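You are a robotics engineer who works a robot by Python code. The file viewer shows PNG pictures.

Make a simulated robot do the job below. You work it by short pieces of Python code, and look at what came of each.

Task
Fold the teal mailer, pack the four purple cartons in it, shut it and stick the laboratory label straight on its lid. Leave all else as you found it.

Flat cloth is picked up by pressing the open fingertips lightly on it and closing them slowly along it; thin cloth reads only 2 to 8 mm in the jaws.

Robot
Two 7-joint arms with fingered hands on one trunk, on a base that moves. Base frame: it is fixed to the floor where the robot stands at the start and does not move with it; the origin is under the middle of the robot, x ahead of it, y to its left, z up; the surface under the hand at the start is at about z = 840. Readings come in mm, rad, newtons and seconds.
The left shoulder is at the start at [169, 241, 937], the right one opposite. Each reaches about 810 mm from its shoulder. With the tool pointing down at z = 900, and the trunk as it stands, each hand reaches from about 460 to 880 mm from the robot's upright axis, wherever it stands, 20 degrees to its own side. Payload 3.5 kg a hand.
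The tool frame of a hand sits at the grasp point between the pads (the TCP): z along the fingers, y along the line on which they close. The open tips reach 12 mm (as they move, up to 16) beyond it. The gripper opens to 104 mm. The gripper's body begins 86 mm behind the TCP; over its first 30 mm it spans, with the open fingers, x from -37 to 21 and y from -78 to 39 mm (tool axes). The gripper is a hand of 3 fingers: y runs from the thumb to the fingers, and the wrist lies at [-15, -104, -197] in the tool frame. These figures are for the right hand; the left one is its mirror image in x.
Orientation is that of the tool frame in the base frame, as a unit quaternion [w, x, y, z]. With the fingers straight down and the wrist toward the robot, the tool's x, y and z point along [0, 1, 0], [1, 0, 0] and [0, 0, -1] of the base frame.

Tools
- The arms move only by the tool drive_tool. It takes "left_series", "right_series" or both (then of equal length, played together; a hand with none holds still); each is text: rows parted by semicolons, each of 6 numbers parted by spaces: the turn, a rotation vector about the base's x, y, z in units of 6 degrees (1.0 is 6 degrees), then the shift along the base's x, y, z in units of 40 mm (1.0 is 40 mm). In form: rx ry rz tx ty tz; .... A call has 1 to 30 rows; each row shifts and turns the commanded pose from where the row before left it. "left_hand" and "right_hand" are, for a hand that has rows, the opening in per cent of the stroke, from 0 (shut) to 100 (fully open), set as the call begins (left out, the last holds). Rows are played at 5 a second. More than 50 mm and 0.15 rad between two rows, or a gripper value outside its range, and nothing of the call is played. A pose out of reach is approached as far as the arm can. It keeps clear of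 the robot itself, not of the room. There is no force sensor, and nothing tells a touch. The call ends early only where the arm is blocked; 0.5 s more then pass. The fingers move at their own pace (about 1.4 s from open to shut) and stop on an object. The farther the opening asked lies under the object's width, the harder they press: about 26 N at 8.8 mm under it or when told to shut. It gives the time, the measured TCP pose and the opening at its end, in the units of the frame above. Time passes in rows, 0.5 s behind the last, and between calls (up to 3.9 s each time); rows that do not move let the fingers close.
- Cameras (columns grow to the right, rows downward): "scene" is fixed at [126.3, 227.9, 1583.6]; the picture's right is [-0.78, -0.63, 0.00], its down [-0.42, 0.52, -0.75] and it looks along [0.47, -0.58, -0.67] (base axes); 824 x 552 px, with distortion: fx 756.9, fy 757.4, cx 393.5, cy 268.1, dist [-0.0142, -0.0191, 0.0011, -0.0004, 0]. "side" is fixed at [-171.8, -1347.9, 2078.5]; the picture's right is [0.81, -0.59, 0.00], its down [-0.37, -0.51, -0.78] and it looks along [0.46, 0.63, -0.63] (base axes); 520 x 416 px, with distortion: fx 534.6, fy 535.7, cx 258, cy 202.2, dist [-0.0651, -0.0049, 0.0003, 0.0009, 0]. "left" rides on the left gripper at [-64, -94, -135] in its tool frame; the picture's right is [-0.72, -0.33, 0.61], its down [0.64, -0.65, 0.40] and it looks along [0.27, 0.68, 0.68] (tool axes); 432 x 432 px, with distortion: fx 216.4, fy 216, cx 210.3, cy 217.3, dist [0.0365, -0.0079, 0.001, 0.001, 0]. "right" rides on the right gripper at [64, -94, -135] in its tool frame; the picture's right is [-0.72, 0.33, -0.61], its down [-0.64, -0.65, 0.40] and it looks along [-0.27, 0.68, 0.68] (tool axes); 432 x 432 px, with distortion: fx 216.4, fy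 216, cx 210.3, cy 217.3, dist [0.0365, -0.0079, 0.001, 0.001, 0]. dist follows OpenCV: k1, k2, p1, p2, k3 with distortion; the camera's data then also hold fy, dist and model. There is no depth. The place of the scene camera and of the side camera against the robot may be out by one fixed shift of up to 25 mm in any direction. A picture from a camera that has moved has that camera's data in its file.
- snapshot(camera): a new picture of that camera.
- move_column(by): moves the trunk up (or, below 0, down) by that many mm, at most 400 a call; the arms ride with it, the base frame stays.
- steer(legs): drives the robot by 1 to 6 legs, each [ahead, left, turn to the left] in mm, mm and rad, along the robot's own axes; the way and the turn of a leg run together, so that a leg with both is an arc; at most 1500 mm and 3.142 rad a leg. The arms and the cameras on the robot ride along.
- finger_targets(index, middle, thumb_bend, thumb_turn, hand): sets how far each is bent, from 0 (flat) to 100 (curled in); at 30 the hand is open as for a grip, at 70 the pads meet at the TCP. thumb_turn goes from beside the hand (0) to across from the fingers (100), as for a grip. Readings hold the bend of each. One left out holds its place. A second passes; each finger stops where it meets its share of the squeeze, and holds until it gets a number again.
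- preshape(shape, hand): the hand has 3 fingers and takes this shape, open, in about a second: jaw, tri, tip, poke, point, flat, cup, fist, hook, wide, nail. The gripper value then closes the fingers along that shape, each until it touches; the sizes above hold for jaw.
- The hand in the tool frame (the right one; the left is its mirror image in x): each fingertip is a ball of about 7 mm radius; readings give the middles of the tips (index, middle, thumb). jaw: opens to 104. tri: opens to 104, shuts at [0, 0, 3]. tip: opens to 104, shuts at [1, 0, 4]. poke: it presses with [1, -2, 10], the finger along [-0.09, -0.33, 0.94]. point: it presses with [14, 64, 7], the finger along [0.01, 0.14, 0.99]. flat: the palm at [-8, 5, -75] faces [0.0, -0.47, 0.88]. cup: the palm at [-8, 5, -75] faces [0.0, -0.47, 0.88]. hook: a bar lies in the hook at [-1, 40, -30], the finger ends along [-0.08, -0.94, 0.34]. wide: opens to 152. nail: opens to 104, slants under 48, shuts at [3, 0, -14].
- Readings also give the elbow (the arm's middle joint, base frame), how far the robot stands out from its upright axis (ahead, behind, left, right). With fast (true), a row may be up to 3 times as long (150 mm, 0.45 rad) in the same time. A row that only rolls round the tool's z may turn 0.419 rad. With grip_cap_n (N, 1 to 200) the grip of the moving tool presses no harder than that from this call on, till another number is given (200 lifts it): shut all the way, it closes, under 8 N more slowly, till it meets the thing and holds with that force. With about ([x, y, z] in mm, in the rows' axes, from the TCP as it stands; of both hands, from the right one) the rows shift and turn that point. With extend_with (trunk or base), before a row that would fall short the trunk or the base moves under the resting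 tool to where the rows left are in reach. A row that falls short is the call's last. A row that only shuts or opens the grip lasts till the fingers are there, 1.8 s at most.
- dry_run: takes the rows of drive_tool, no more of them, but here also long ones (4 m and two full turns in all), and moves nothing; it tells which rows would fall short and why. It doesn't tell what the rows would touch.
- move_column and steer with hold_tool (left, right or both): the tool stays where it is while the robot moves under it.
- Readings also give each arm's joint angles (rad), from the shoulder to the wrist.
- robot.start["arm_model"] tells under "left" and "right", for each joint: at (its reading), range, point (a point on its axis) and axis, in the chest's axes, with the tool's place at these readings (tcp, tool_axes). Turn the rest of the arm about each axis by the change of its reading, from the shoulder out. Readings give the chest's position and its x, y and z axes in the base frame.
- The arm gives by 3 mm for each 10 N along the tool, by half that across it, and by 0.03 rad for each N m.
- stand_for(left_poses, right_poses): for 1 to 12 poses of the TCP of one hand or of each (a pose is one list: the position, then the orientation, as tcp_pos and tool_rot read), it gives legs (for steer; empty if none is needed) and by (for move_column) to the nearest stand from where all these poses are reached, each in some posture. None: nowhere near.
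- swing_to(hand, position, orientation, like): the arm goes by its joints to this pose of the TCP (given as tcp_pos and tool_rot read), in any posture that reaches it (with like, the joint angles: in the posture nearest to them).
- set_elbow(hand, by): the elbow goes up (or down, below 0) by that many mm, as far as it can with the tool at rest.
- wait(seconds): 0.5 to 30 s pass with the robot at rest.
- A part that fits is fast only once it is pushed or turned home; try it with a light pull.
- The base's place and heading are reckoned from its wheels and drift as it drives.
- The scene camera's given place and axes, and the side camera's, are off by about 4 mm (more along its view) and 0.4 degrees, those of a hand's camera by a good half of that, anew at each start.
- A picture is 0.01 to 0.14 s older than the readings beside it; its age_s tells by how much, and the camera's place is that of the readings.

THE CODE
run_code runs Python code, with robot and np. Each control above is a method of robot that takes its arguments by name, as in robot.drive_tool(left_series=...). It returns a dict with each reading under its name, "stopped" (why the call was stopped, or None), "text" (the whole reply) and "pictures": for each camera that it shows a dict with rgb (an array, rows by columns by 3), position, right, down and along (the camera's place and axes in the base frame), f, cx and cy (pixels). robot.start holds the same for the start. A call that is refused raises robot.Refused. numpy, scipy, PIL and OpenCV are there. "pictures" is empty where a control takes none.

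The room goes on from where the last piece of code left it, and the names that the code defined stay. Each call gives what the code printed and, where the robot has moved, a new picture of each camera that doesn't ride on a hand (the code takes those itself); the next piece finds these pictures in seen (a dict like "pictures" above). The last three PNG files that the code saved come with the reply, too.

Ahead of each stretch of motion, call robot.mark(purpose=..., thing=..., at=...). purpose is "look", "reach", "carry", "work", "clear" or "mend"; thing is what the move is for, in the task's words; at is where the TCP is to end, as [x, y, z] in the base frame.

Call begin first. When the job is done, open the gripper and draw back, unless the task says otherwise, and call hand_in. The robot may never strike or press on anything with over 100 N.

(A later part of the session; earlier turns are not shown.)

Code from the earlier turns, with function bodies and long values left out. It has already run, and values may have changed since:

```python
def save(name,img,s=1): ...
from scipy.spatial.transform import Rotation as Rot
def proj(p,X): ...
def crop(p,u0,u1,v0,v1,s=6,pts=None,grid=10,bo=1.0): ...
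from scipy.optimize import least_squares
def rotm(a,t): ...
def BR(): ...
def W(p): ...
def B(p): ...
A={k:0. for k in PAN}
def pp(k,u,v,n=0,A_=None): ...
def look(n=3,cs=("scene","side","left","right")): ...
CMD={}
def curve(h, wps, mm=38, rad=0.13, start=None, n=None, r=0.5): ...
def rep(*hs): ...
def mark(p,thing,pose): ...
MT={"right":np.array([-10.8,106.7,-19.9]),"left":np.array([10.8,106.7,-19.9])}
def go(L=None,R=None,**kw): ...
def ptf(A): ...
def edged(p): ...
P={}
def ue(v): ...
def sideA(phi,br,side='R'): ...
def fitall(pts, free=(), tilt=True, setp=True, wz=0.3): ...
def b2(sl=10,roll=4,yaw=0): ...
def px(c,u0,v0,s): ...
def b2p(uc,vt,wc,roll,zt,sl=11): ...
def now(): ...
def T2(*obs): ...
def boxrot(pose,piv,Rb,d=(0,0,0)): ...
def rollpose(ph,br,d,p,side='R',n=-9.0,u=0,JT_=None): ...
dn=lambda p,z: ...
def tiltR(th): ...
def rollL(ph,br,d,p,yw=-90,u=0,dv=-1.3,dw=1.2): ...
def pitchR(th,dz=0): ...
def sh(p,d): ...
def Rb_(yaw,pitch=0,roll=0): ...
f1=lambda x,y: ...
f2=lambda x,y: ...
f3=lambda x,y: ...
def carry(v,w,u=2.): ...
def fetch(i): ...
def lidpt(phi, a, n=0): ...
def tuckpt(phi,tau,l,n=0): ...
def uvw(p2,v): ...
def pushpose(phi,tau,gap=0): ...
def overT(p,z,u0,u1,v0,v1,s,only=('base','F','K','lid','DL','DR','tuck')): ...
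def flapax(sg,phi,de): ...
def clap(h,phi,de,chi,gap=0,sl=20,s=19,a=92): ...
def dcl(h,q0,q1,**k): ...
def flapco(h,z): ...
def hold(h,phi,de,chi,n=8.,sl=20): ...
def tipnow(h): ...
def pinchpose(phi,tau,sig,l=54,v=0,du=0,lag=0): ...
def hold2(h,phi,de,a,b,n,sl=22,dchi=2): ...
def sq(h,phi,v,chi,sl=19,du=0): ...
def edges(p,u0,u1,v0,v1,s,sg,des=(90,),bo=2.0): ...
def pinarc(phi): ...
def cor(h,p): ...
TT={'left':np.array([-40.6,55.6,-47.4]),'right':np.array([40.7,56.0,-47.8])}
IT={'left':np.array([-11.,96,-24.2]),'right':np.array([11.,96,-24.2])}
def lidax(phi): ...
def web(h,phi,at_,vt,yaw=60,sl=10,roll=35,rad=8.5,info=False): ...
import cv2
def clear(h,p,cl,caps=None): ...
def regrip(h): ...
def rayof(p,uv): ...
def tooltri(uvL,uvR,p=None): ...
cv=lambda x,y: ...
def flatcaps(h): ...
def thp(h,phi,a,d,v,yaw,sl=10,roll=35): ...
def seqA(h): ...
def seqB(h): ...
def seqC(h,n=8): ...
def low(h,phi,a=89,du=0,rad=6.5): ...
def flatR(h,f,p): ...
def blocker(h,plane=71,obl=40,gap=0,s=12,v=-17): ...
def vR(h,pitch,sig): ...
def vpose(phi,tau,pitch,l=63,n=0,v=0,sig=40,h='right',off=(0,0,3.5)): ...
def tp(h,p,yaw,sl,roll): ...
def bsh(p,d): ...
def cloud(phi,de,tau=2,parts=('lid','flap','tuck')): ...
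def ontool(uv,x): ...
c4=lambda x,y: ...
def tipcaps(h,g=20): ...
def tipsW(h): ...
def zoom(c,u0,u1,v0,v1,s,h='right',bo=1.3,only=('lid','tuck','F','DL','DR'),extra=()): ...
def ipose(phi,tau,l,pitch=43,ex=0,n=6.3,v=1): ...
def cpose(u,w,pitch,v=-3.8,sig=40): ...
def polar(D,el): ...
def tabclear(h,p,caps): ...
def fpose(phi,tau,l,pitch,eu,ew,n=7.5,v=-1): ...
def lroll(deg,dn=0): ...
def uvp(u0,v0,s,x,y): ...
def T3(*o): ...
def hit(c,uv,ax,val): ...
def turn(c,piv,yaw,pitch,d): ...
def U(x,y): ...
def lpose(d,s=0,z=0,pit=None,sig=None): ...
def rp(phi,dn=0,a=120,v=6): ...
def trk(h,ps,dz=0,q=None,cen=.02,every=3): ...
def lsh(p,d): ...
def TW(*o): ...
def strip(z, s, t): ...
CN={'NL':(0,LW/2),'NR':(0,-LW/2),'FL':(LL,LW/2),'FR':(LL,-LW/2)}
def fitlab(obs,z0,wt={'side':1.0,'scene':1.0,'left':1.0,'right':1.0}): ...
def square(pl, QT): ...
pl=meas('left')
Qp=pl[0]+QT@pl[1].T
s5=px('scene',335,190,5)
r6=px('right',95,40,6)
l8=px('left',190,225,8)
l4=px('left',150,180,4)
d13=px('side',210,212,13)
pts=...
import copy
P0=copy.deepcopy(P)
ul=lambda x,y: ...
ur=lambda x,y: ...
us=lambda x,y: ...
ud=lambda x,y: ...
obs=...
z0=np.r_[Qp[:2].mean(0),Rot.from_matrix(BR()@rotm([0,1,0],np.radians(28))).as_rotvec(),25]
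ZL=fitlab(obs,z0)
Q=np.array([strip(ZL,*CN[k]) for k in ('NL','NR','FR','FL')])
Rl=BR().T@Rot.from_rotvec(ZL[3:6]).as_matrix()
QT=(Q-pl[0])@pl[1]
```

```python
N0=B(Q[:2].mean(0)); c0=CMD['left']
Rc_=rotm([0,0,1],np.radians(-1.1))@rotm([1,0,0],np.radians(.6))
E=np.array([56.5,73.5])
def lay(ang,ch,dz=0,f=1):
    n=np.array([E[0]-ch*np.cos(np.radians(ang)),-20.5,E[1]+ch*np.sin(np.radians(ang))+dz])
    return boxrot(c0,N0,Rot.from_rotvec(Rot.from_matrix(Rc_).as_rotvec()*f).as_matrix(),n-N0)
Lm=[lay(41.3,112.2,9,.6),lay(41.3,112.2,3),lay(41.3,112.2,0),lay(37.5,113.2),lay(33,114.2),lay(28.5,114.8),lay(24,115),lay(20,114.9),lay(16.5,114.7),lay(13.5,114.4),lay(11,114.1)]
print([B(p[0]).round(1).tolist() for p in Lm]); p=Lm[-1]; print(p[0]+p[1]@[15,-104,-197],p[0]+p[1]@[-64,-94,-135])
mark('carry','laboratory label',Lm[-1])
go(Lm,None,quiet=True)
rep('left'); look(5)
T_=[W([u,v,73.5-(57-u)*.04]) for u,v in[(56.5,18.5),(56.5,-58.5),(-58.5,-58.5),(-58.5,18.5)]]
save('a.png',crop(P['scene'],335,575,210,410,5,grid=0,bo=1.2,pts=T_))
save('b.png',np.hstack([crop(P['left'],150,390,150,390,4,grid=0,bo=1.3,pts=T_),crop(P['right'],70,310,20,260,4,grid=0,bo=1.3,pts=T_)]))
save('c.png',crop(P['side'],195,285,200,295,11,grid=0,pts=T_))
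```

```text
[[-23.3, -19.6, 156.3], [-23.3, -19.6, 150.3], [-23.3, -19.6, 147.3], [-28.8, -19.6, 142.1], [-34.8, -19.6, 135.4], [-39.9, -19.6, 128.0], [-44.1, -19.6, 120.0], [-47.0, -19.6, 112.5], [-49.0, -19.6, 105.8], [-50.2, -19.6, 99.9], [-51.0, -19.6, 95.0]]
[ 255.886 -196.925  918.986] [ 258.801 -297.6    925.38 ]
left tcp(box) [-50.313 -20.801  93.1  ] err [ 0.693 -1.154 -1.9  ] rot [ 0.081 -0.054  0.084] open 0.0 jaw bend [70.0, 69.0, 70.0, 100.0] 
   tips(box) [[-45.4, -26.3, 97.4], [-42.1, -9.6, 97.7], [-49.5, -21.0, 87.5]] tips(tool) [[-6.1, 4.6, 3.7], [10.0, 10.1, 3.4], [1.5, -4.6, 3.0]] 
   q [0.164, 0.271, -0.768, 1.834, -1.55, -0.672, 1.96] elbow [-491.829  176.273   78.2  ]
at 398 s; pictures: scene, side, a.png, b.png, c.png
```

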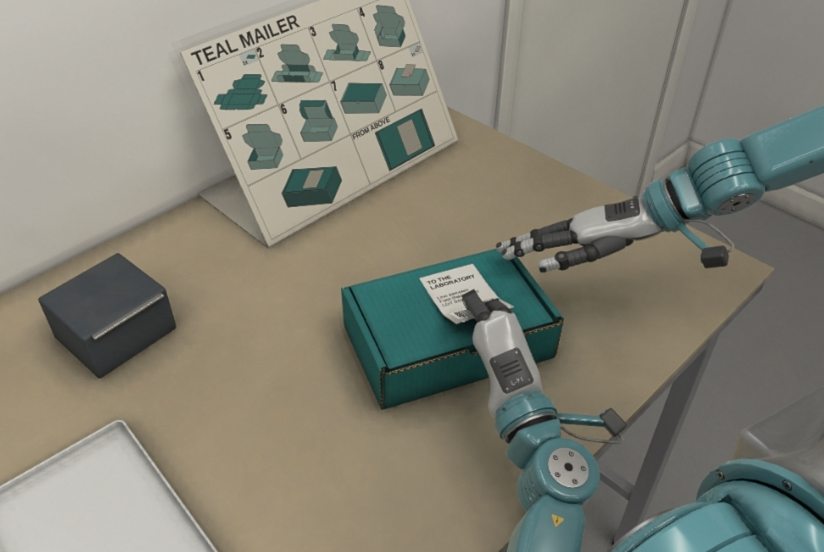

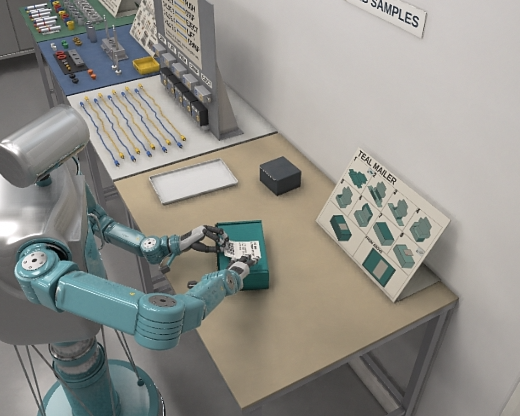

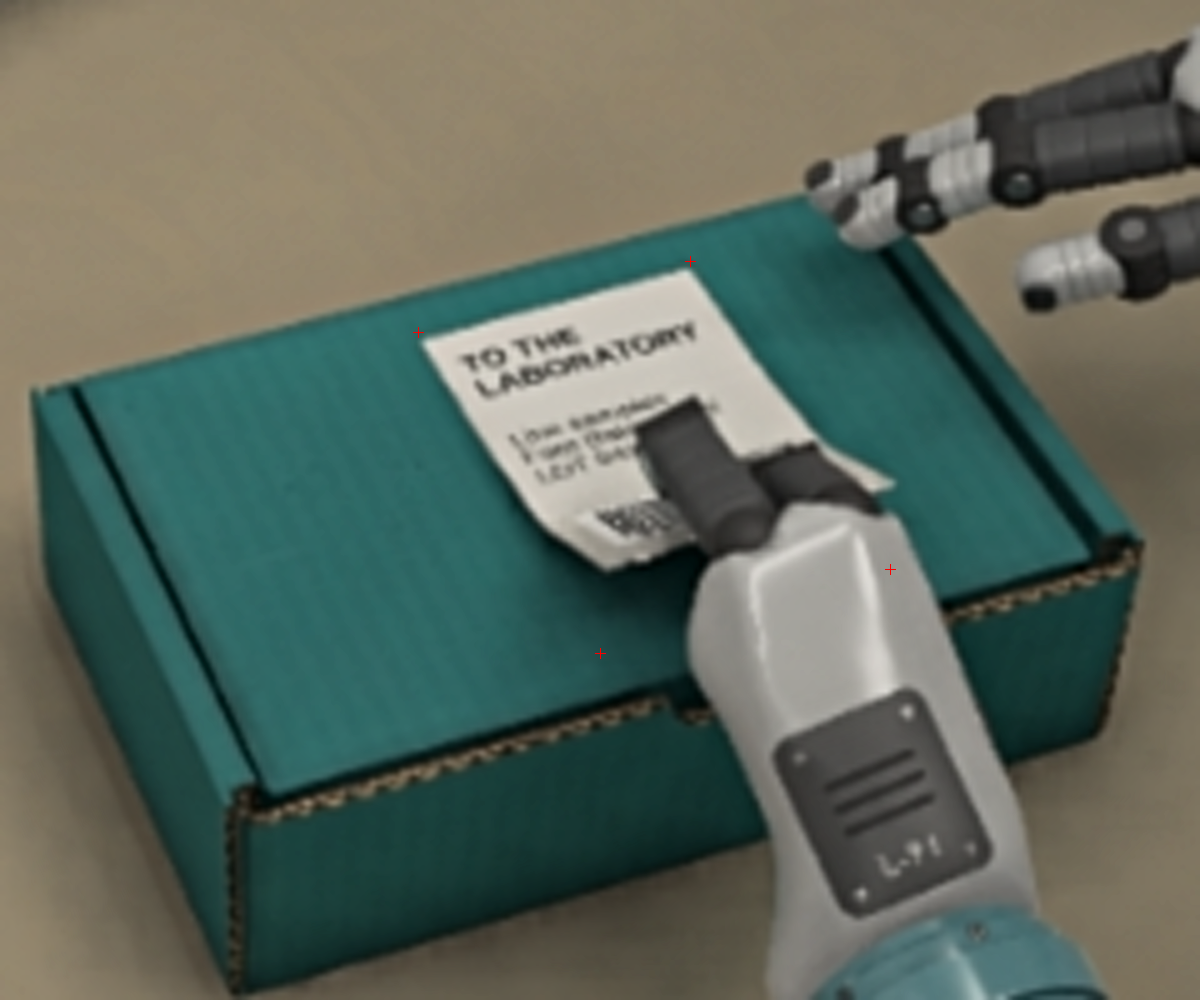

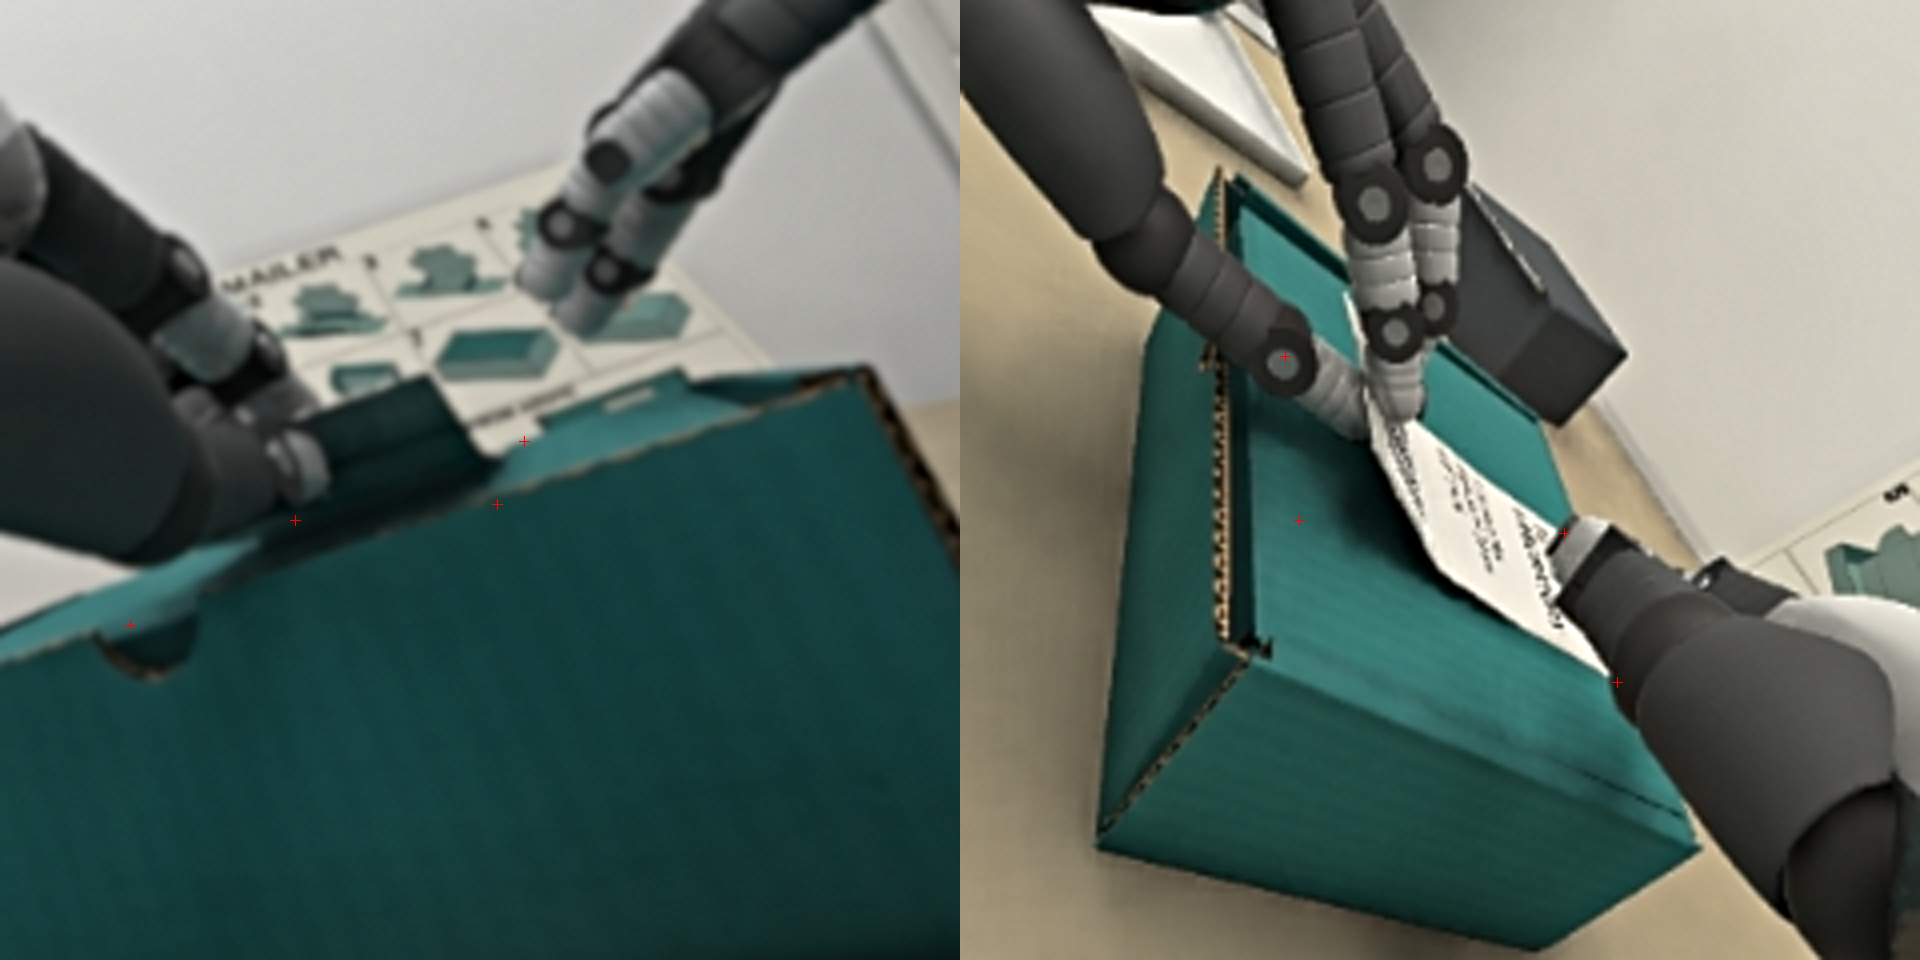

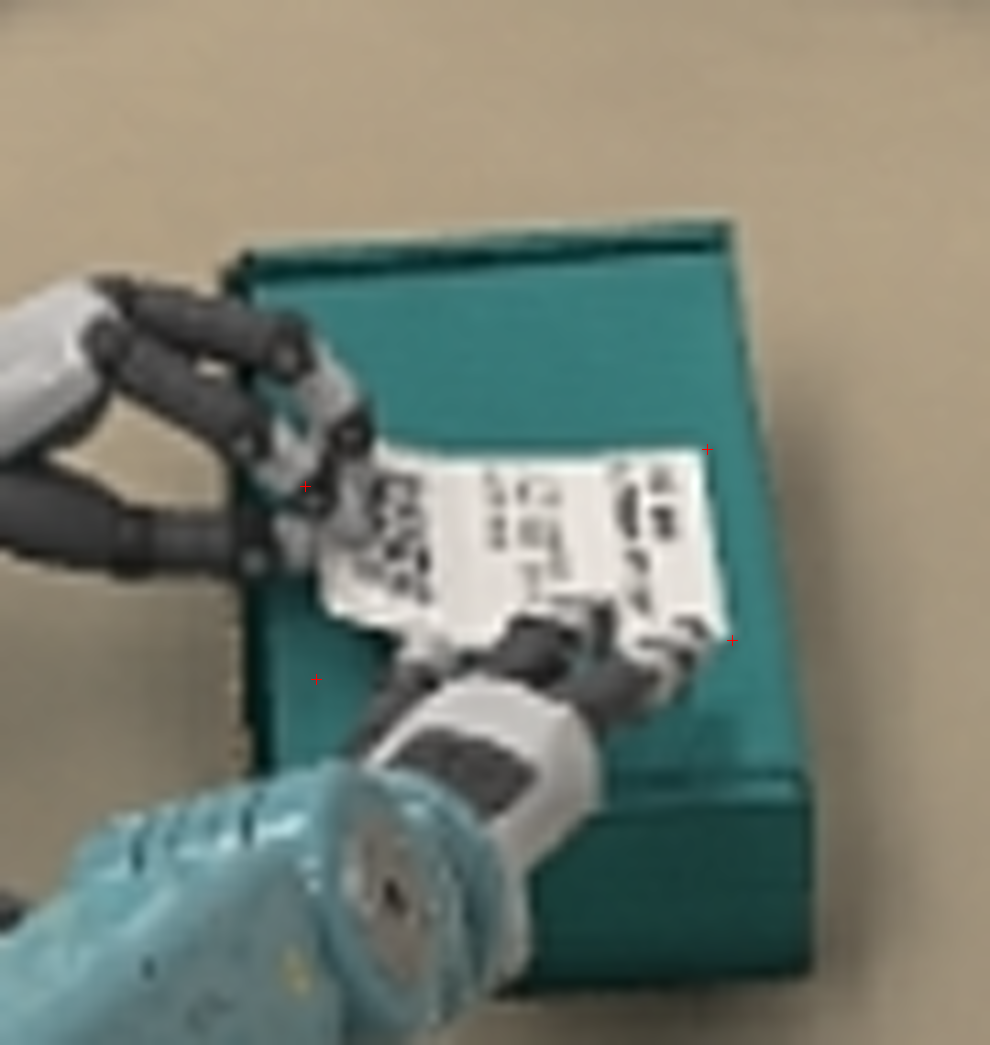

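```python
def ltop(u): return 73.5-(57-u)*.04
def rpress(u,h,v=-24,yaw=80): return tp('right',(u,-v,ltop(u)+h),yaw,25,0)
Rm=curve('right',[rpress(22,28,-32),rpress(22,15)],mm=24,rad=.1)+[rpress(22,10),rpress(22,7.5),rpress(22,6)]
print(len(Rm)); 
for p in Rm[-4:]: print([B(p[0]+p[1]@t['right']).round().tolist() for t in (IT,MT,TT)])
mark('work','laboratory label',Rm[-1])
go(None,Rm,quiet=True)
rep(); look(5)
save('a.png',crop(P['scene'],335,595,210,410,5,grid=0,bo=1.2,pts=T_))
save('b.png',np.hstack([crop(P['left'],150,390,150,390,4,grid=0,bo=1.3),crop(P['right'],70,310,20,260,4,grid=0,bo=1.3)]))
```

```text
7
[[21.0, -23.0, 87.0], [44.0, -15.0, 86.0], [-16.0, -61.0, 101.0]]
[[21.0, -23.0, 82.0], [44.0, -15.0, 81.0], [-16.0, -61.0, 96.0]]
[[21.0, -23.0, 80.0], [44.0, -15.0, 78.0], [-16.0, -61.0, 94.0]]
[[21.0, -23.0, 78.0], [44.0, -15.0, 77.0], [-16.0, -61.0, 92.0]]
left tcp(box) [-50.57  -20.955  93.2  ] err [ 0.435 -1.308 -1.8  ] rot [ 0.167 -0.097  0.144] open 0.0 jaw bend [70.0, 70.0, 70.0, 100.0] 
   tips(box) [[-45.7, -26.4, 97.5], [-43.5, -9.1, 96.9], [-50.4, -22.9, 86.9]] tips(tool) [[-6.1, 4.6, 3.7], [10.8, 9.0, 2.7], [-0.1, -5.9, 3.0]] 
   q [0.162, 0.269, -0.768, 1.827, -1.56, -0.67, 1.969] elbow [-495.569  175.317   77.2  ]
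right tcp(box) [  16.166 -112.242   35.   ] err [-0.369 -0.974  1.775] rot [ 0.545 -0.417 -0.067] open 96.0 flat bend [0.0, 0.0, 71.0, 0.0] 
   tips(box) [[20.1, -24.4, 82.2], [43.5, -17.2, 78.3], [-15.7, -62.0, 93.2]] tips(tool) [[11.2, 95.9, -25.4], [-10.5, 105.8, -18.9], [39.8, 56.4, -46.5]] 
   q [1.792, 0.295, -2.456, 1.227, 0.41, 0.435, 1.257] elbow [-159.945 -398.115  379.8  ]
at 400 s; pictures: scene, side, a.png, b.png
```

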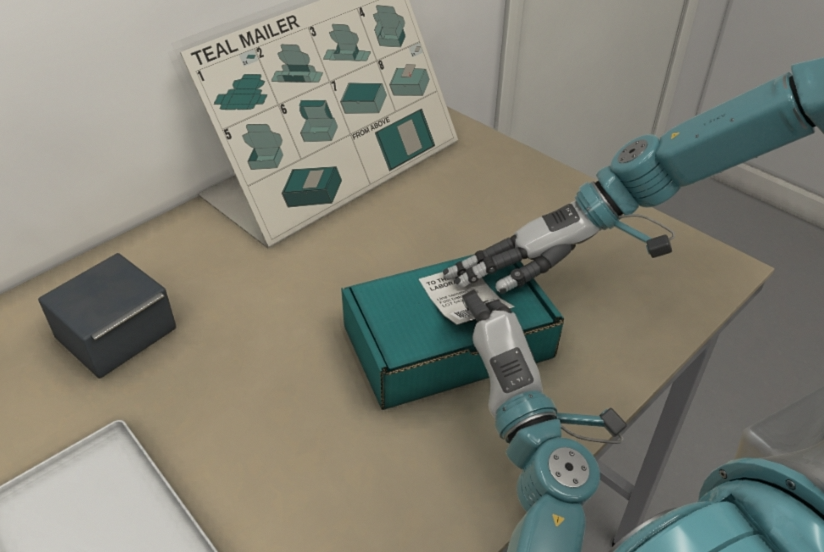

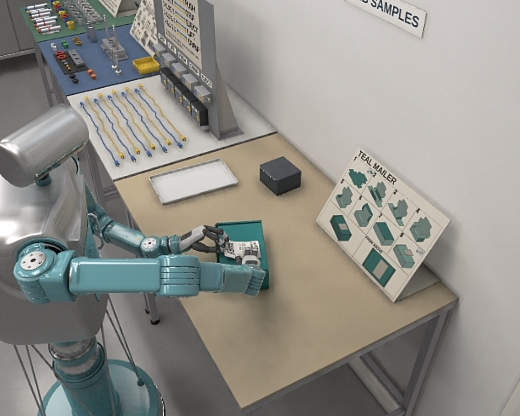

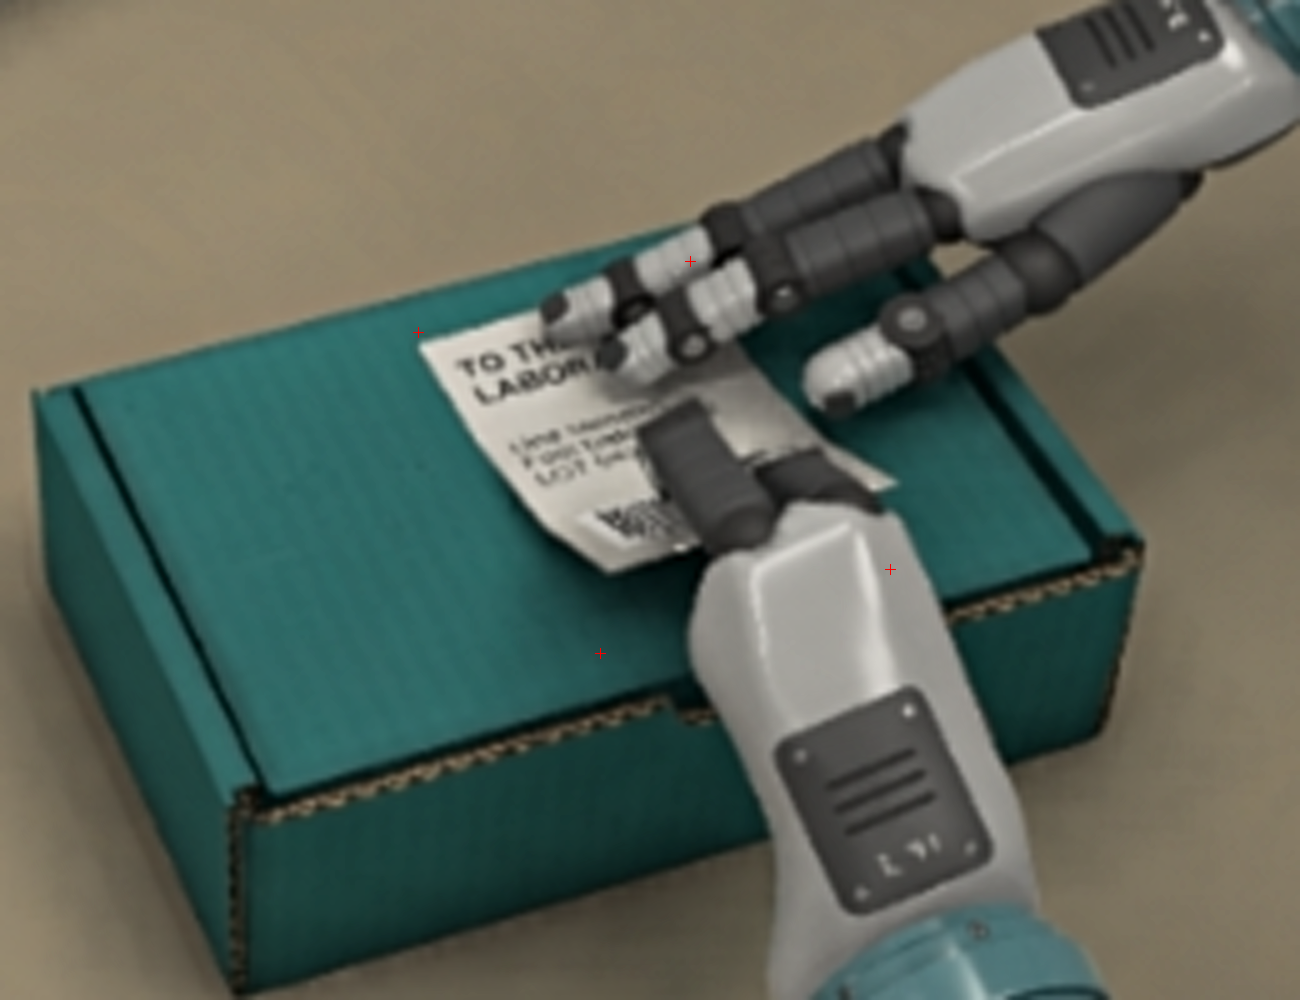

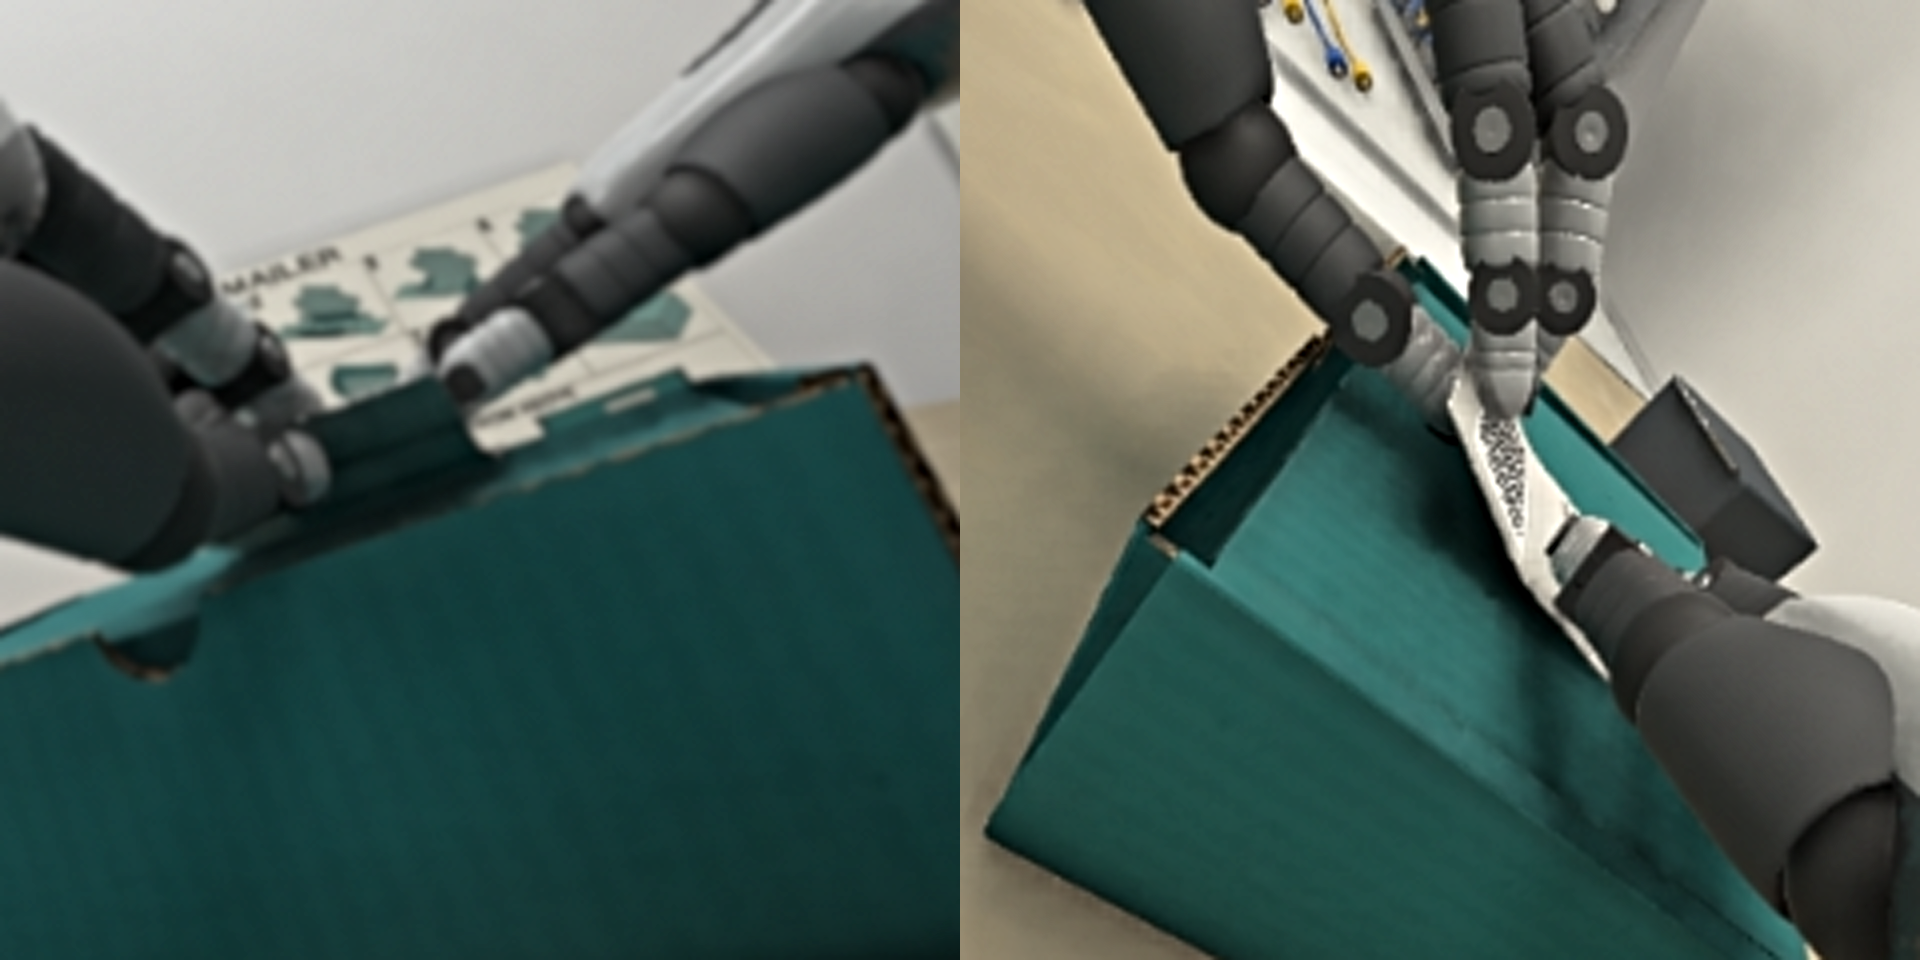

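```python
c=CMD['left']
Lm=[bsh(c,d) for d in [(0,0,1.5),(-1,0,3.5),(-8,0,4.5),(-20,0,4.5),(-33,0,4.5),(-43,0,3)]]
mark('clear','laboratory label',Lm[-1])
go(Lm,None,lh=14,quiet=True)
rep(); look(5)
save('a.png',crop(P['scene'],335,595,210,410,5,grid=0,bo=1.2,pts=T_))
save('b.png',np.hstack([crop(P['left'],150,390,150,390,4,grid=0,bo=1.3),crop(P['right'],70,310,20,260,4,grid=0,bo=1.3)]))
```

```text
left tcp(box) [-95.415 -19.818  94.7  ] err [-1.41  -0.172 -3.3  ] rot [ 0.167 -0.097  0.144] open 14.8 jaw bend [64.0, 64.0, 64.0, 100.0] 
   tips(box) [[-84.6, -23.9, 106.1], [-85.1, -6.7, 102.5], [-100.4, -25.2, 77.7]] tips(tool) [[-6.3, 13.7, 5.9], [11.1, 14.2, 3.7], [-0.7, -18.2, 3.3]] 
   q [0.047, 0.319, -0.789, 1.958, -1.597, -0.71, 1.944] elbow [-528.808  186.661   79.2  ]
right tcp(box) [  15.652 -111.967   33.5  ] err [-0.884 -0.699  0.275] rot [ 0.269 -0.249  0.095] open 96.0 flat bend [0.0, 0.0, 71.0, 0.0] 
   tips(box) [[18.7, -23.6, 79.5], [41.9, -16.1, 78.5], [-16.2, -61.6, 91.6]] tips(tool) [[12.0, 95.8, -24.7], [-9.5, 106.6, -21.0], [39.8, 56.4, -46.5]] 
   q [1.794, 0.291, -2.461, 1.229, 0.412, 0.435, 1.258] elbow [-159.945 -398.115  379.8  ]
at 402 s; pictures: scene, side, a.png, b.png
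```

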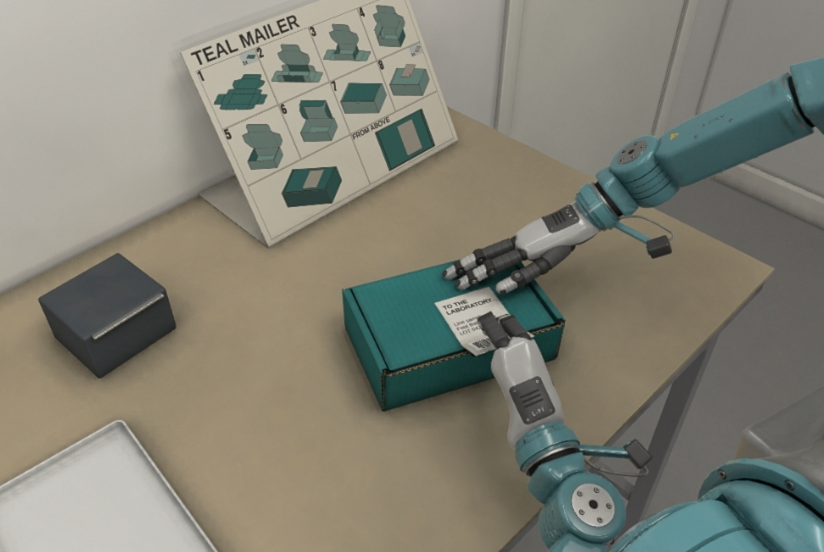

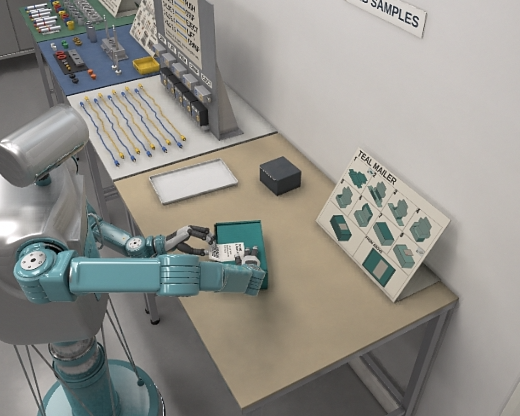

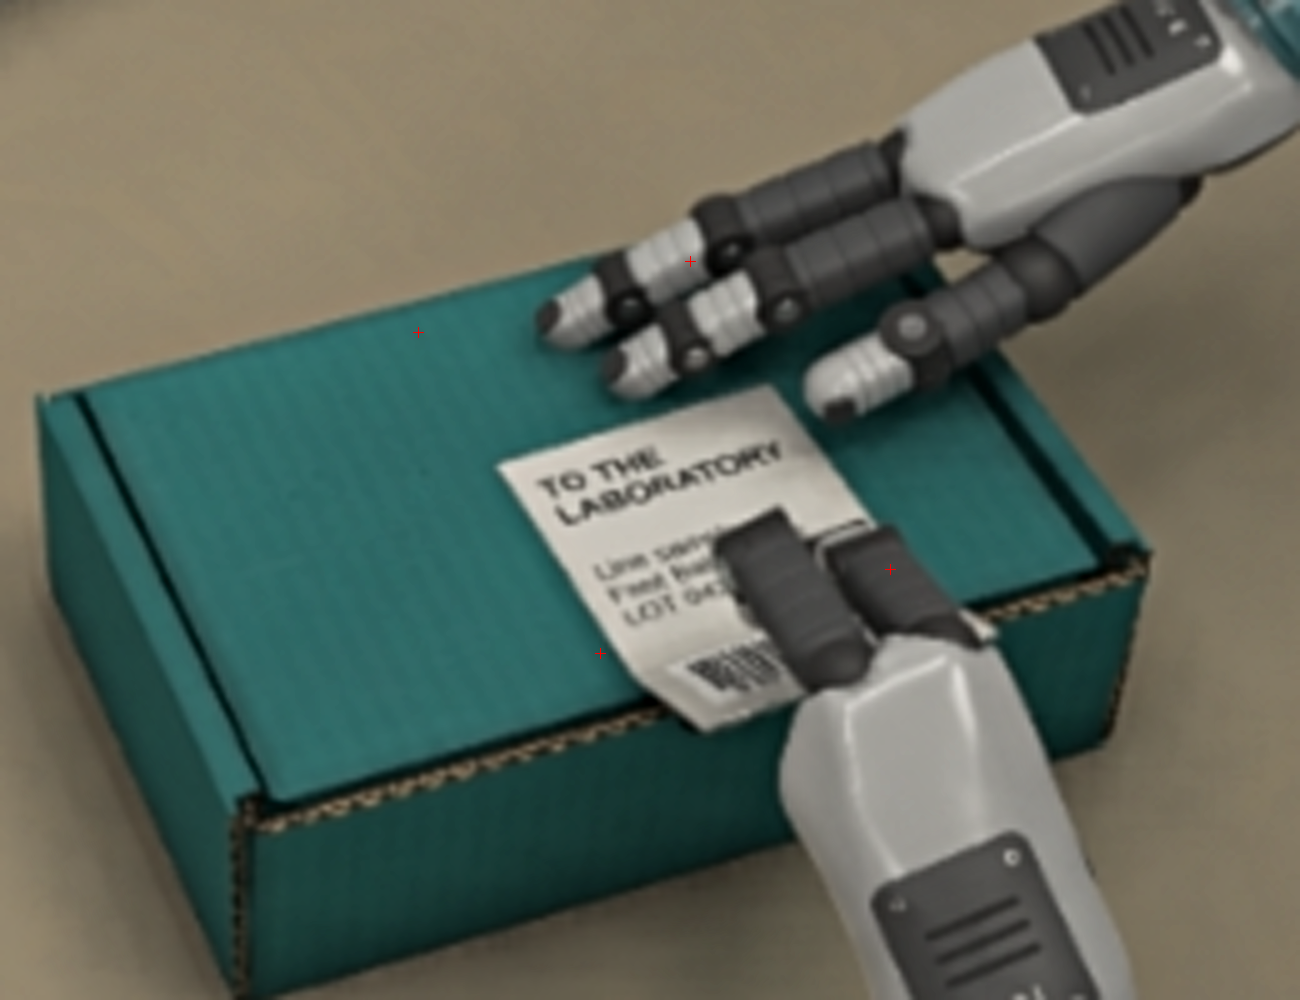

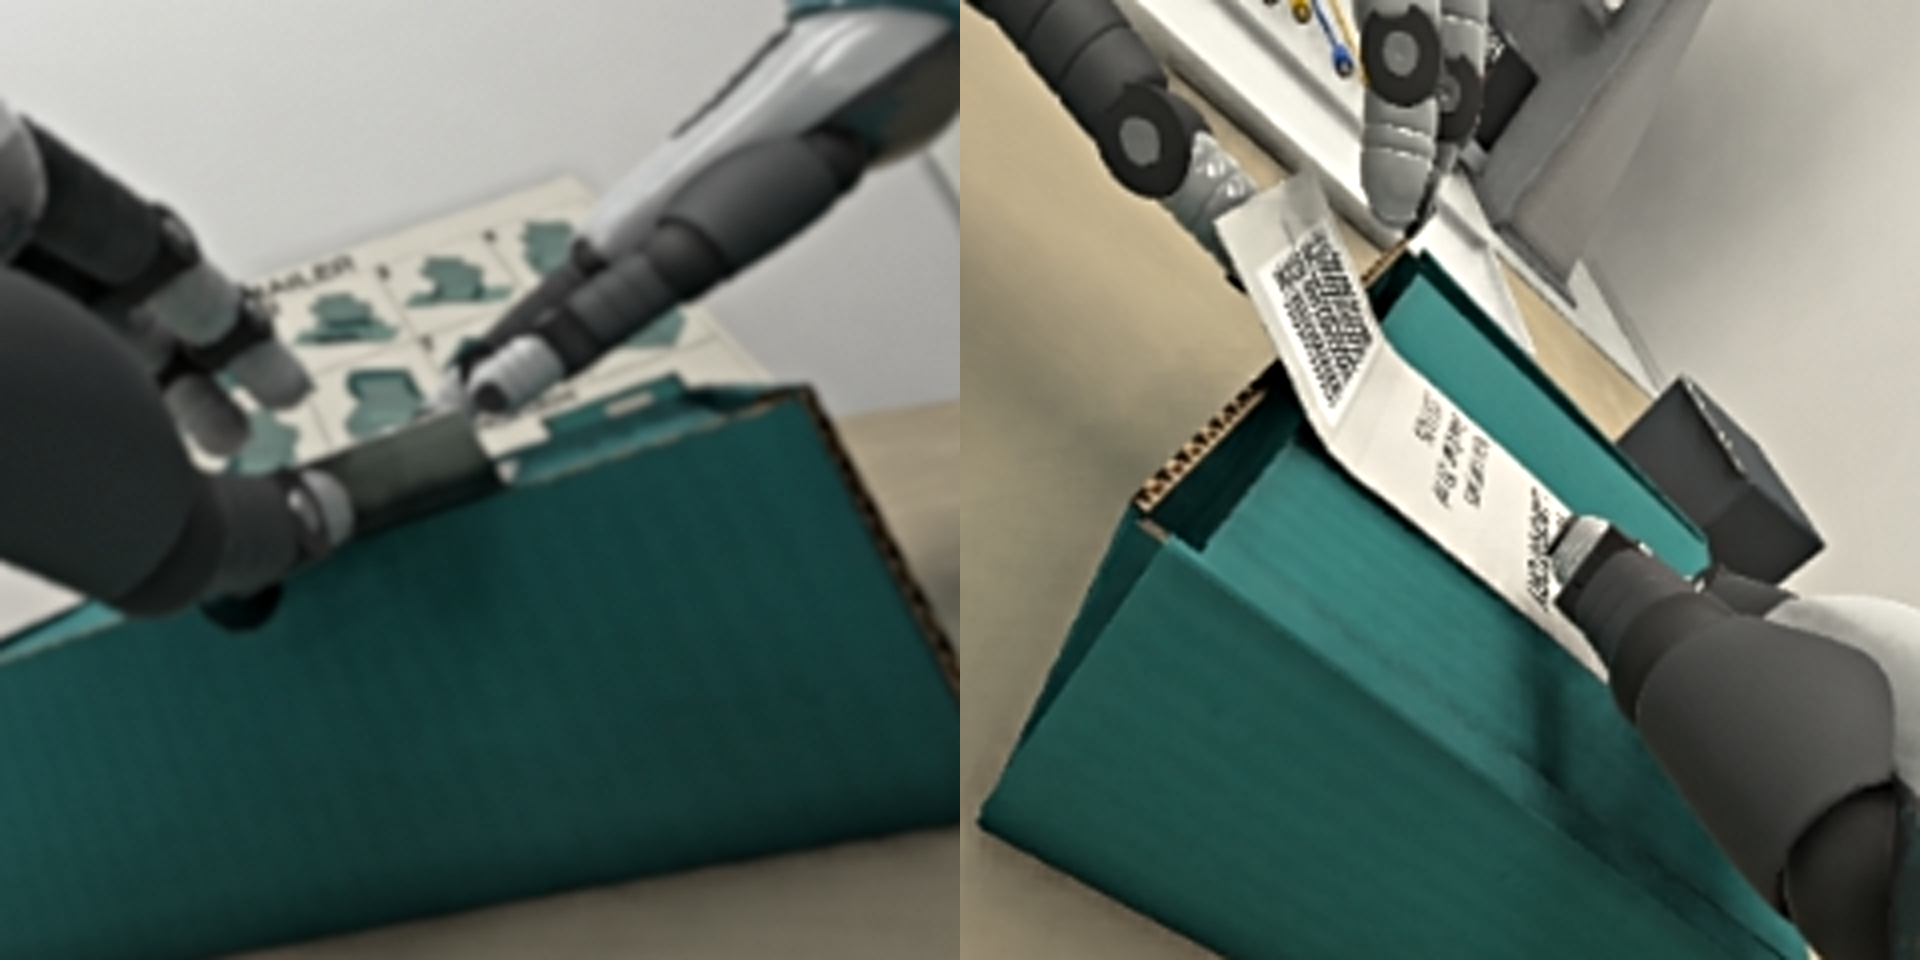

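```python
look(6)
save('a.png',crop(P['right'],105,245,45,205,8,grid=0,bo=1.3))
save('b.png',crop(P['left'],180,310,215,315,10,grid=0,bo=1.5))
save('c.png',crop(P['side'],190,275,212,295,13,grid=0,bo=1.2))
us=lambda x,y:('scene',uvp(335,210,5,x,y)); ul=lambda x,y:('left',uvp(150,150,4,x,y)); ur=lambda x,y:('right',uvp(70,20,4,x-960,y))
print('NL',T3(us(703,733),ur(1312,172)),'NR',T3(us(1000,635),ur(1216,220),ul(463,412)))
for nm,xy in dict(FL=(497,466),FR=(770,385),kinkL=(635,678)).items(): print(nm,[hit('scene',us(*xy)[1],2,w).round(1) for w in (70,72)])
print('before FL',hit('scene',us(418,346)[1],2,73.6).round(1),hit('scene',us(420,340)[1],2,75.3).round(1))
print('box corner now/before',hit('scene',us(277,803)[1],2,68.3).round(1),hit('scene',us(272,793)[1],2,68.3).round(1))
```

```text
NL (array([-103.6,   14.7,   87.5]), array([0.7, 0.7])) NR (array([-102.3,  -60.3,   89.3]), array([1.3, 1. , 0.9]))
FL [array([ 7.3, 17.2, 70. ]), array([ 5.4, 18.1, 72. ])]
FR [array([  9.6, -59.1,  70. ]), array([  7.8, -58.1,  72. ])]
kinkL [array([-69.6,  14.6,  70. ]), array([-71.2,  15.4,  72. ])]
before FL [51.5 20.6 73.6] [51.7 20.  75.3]
box corner now/before [-74.1 106.   68.3] [-70.9 106.   68.3]
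at 402 s; pictures: a.png, b.png, c.png
```

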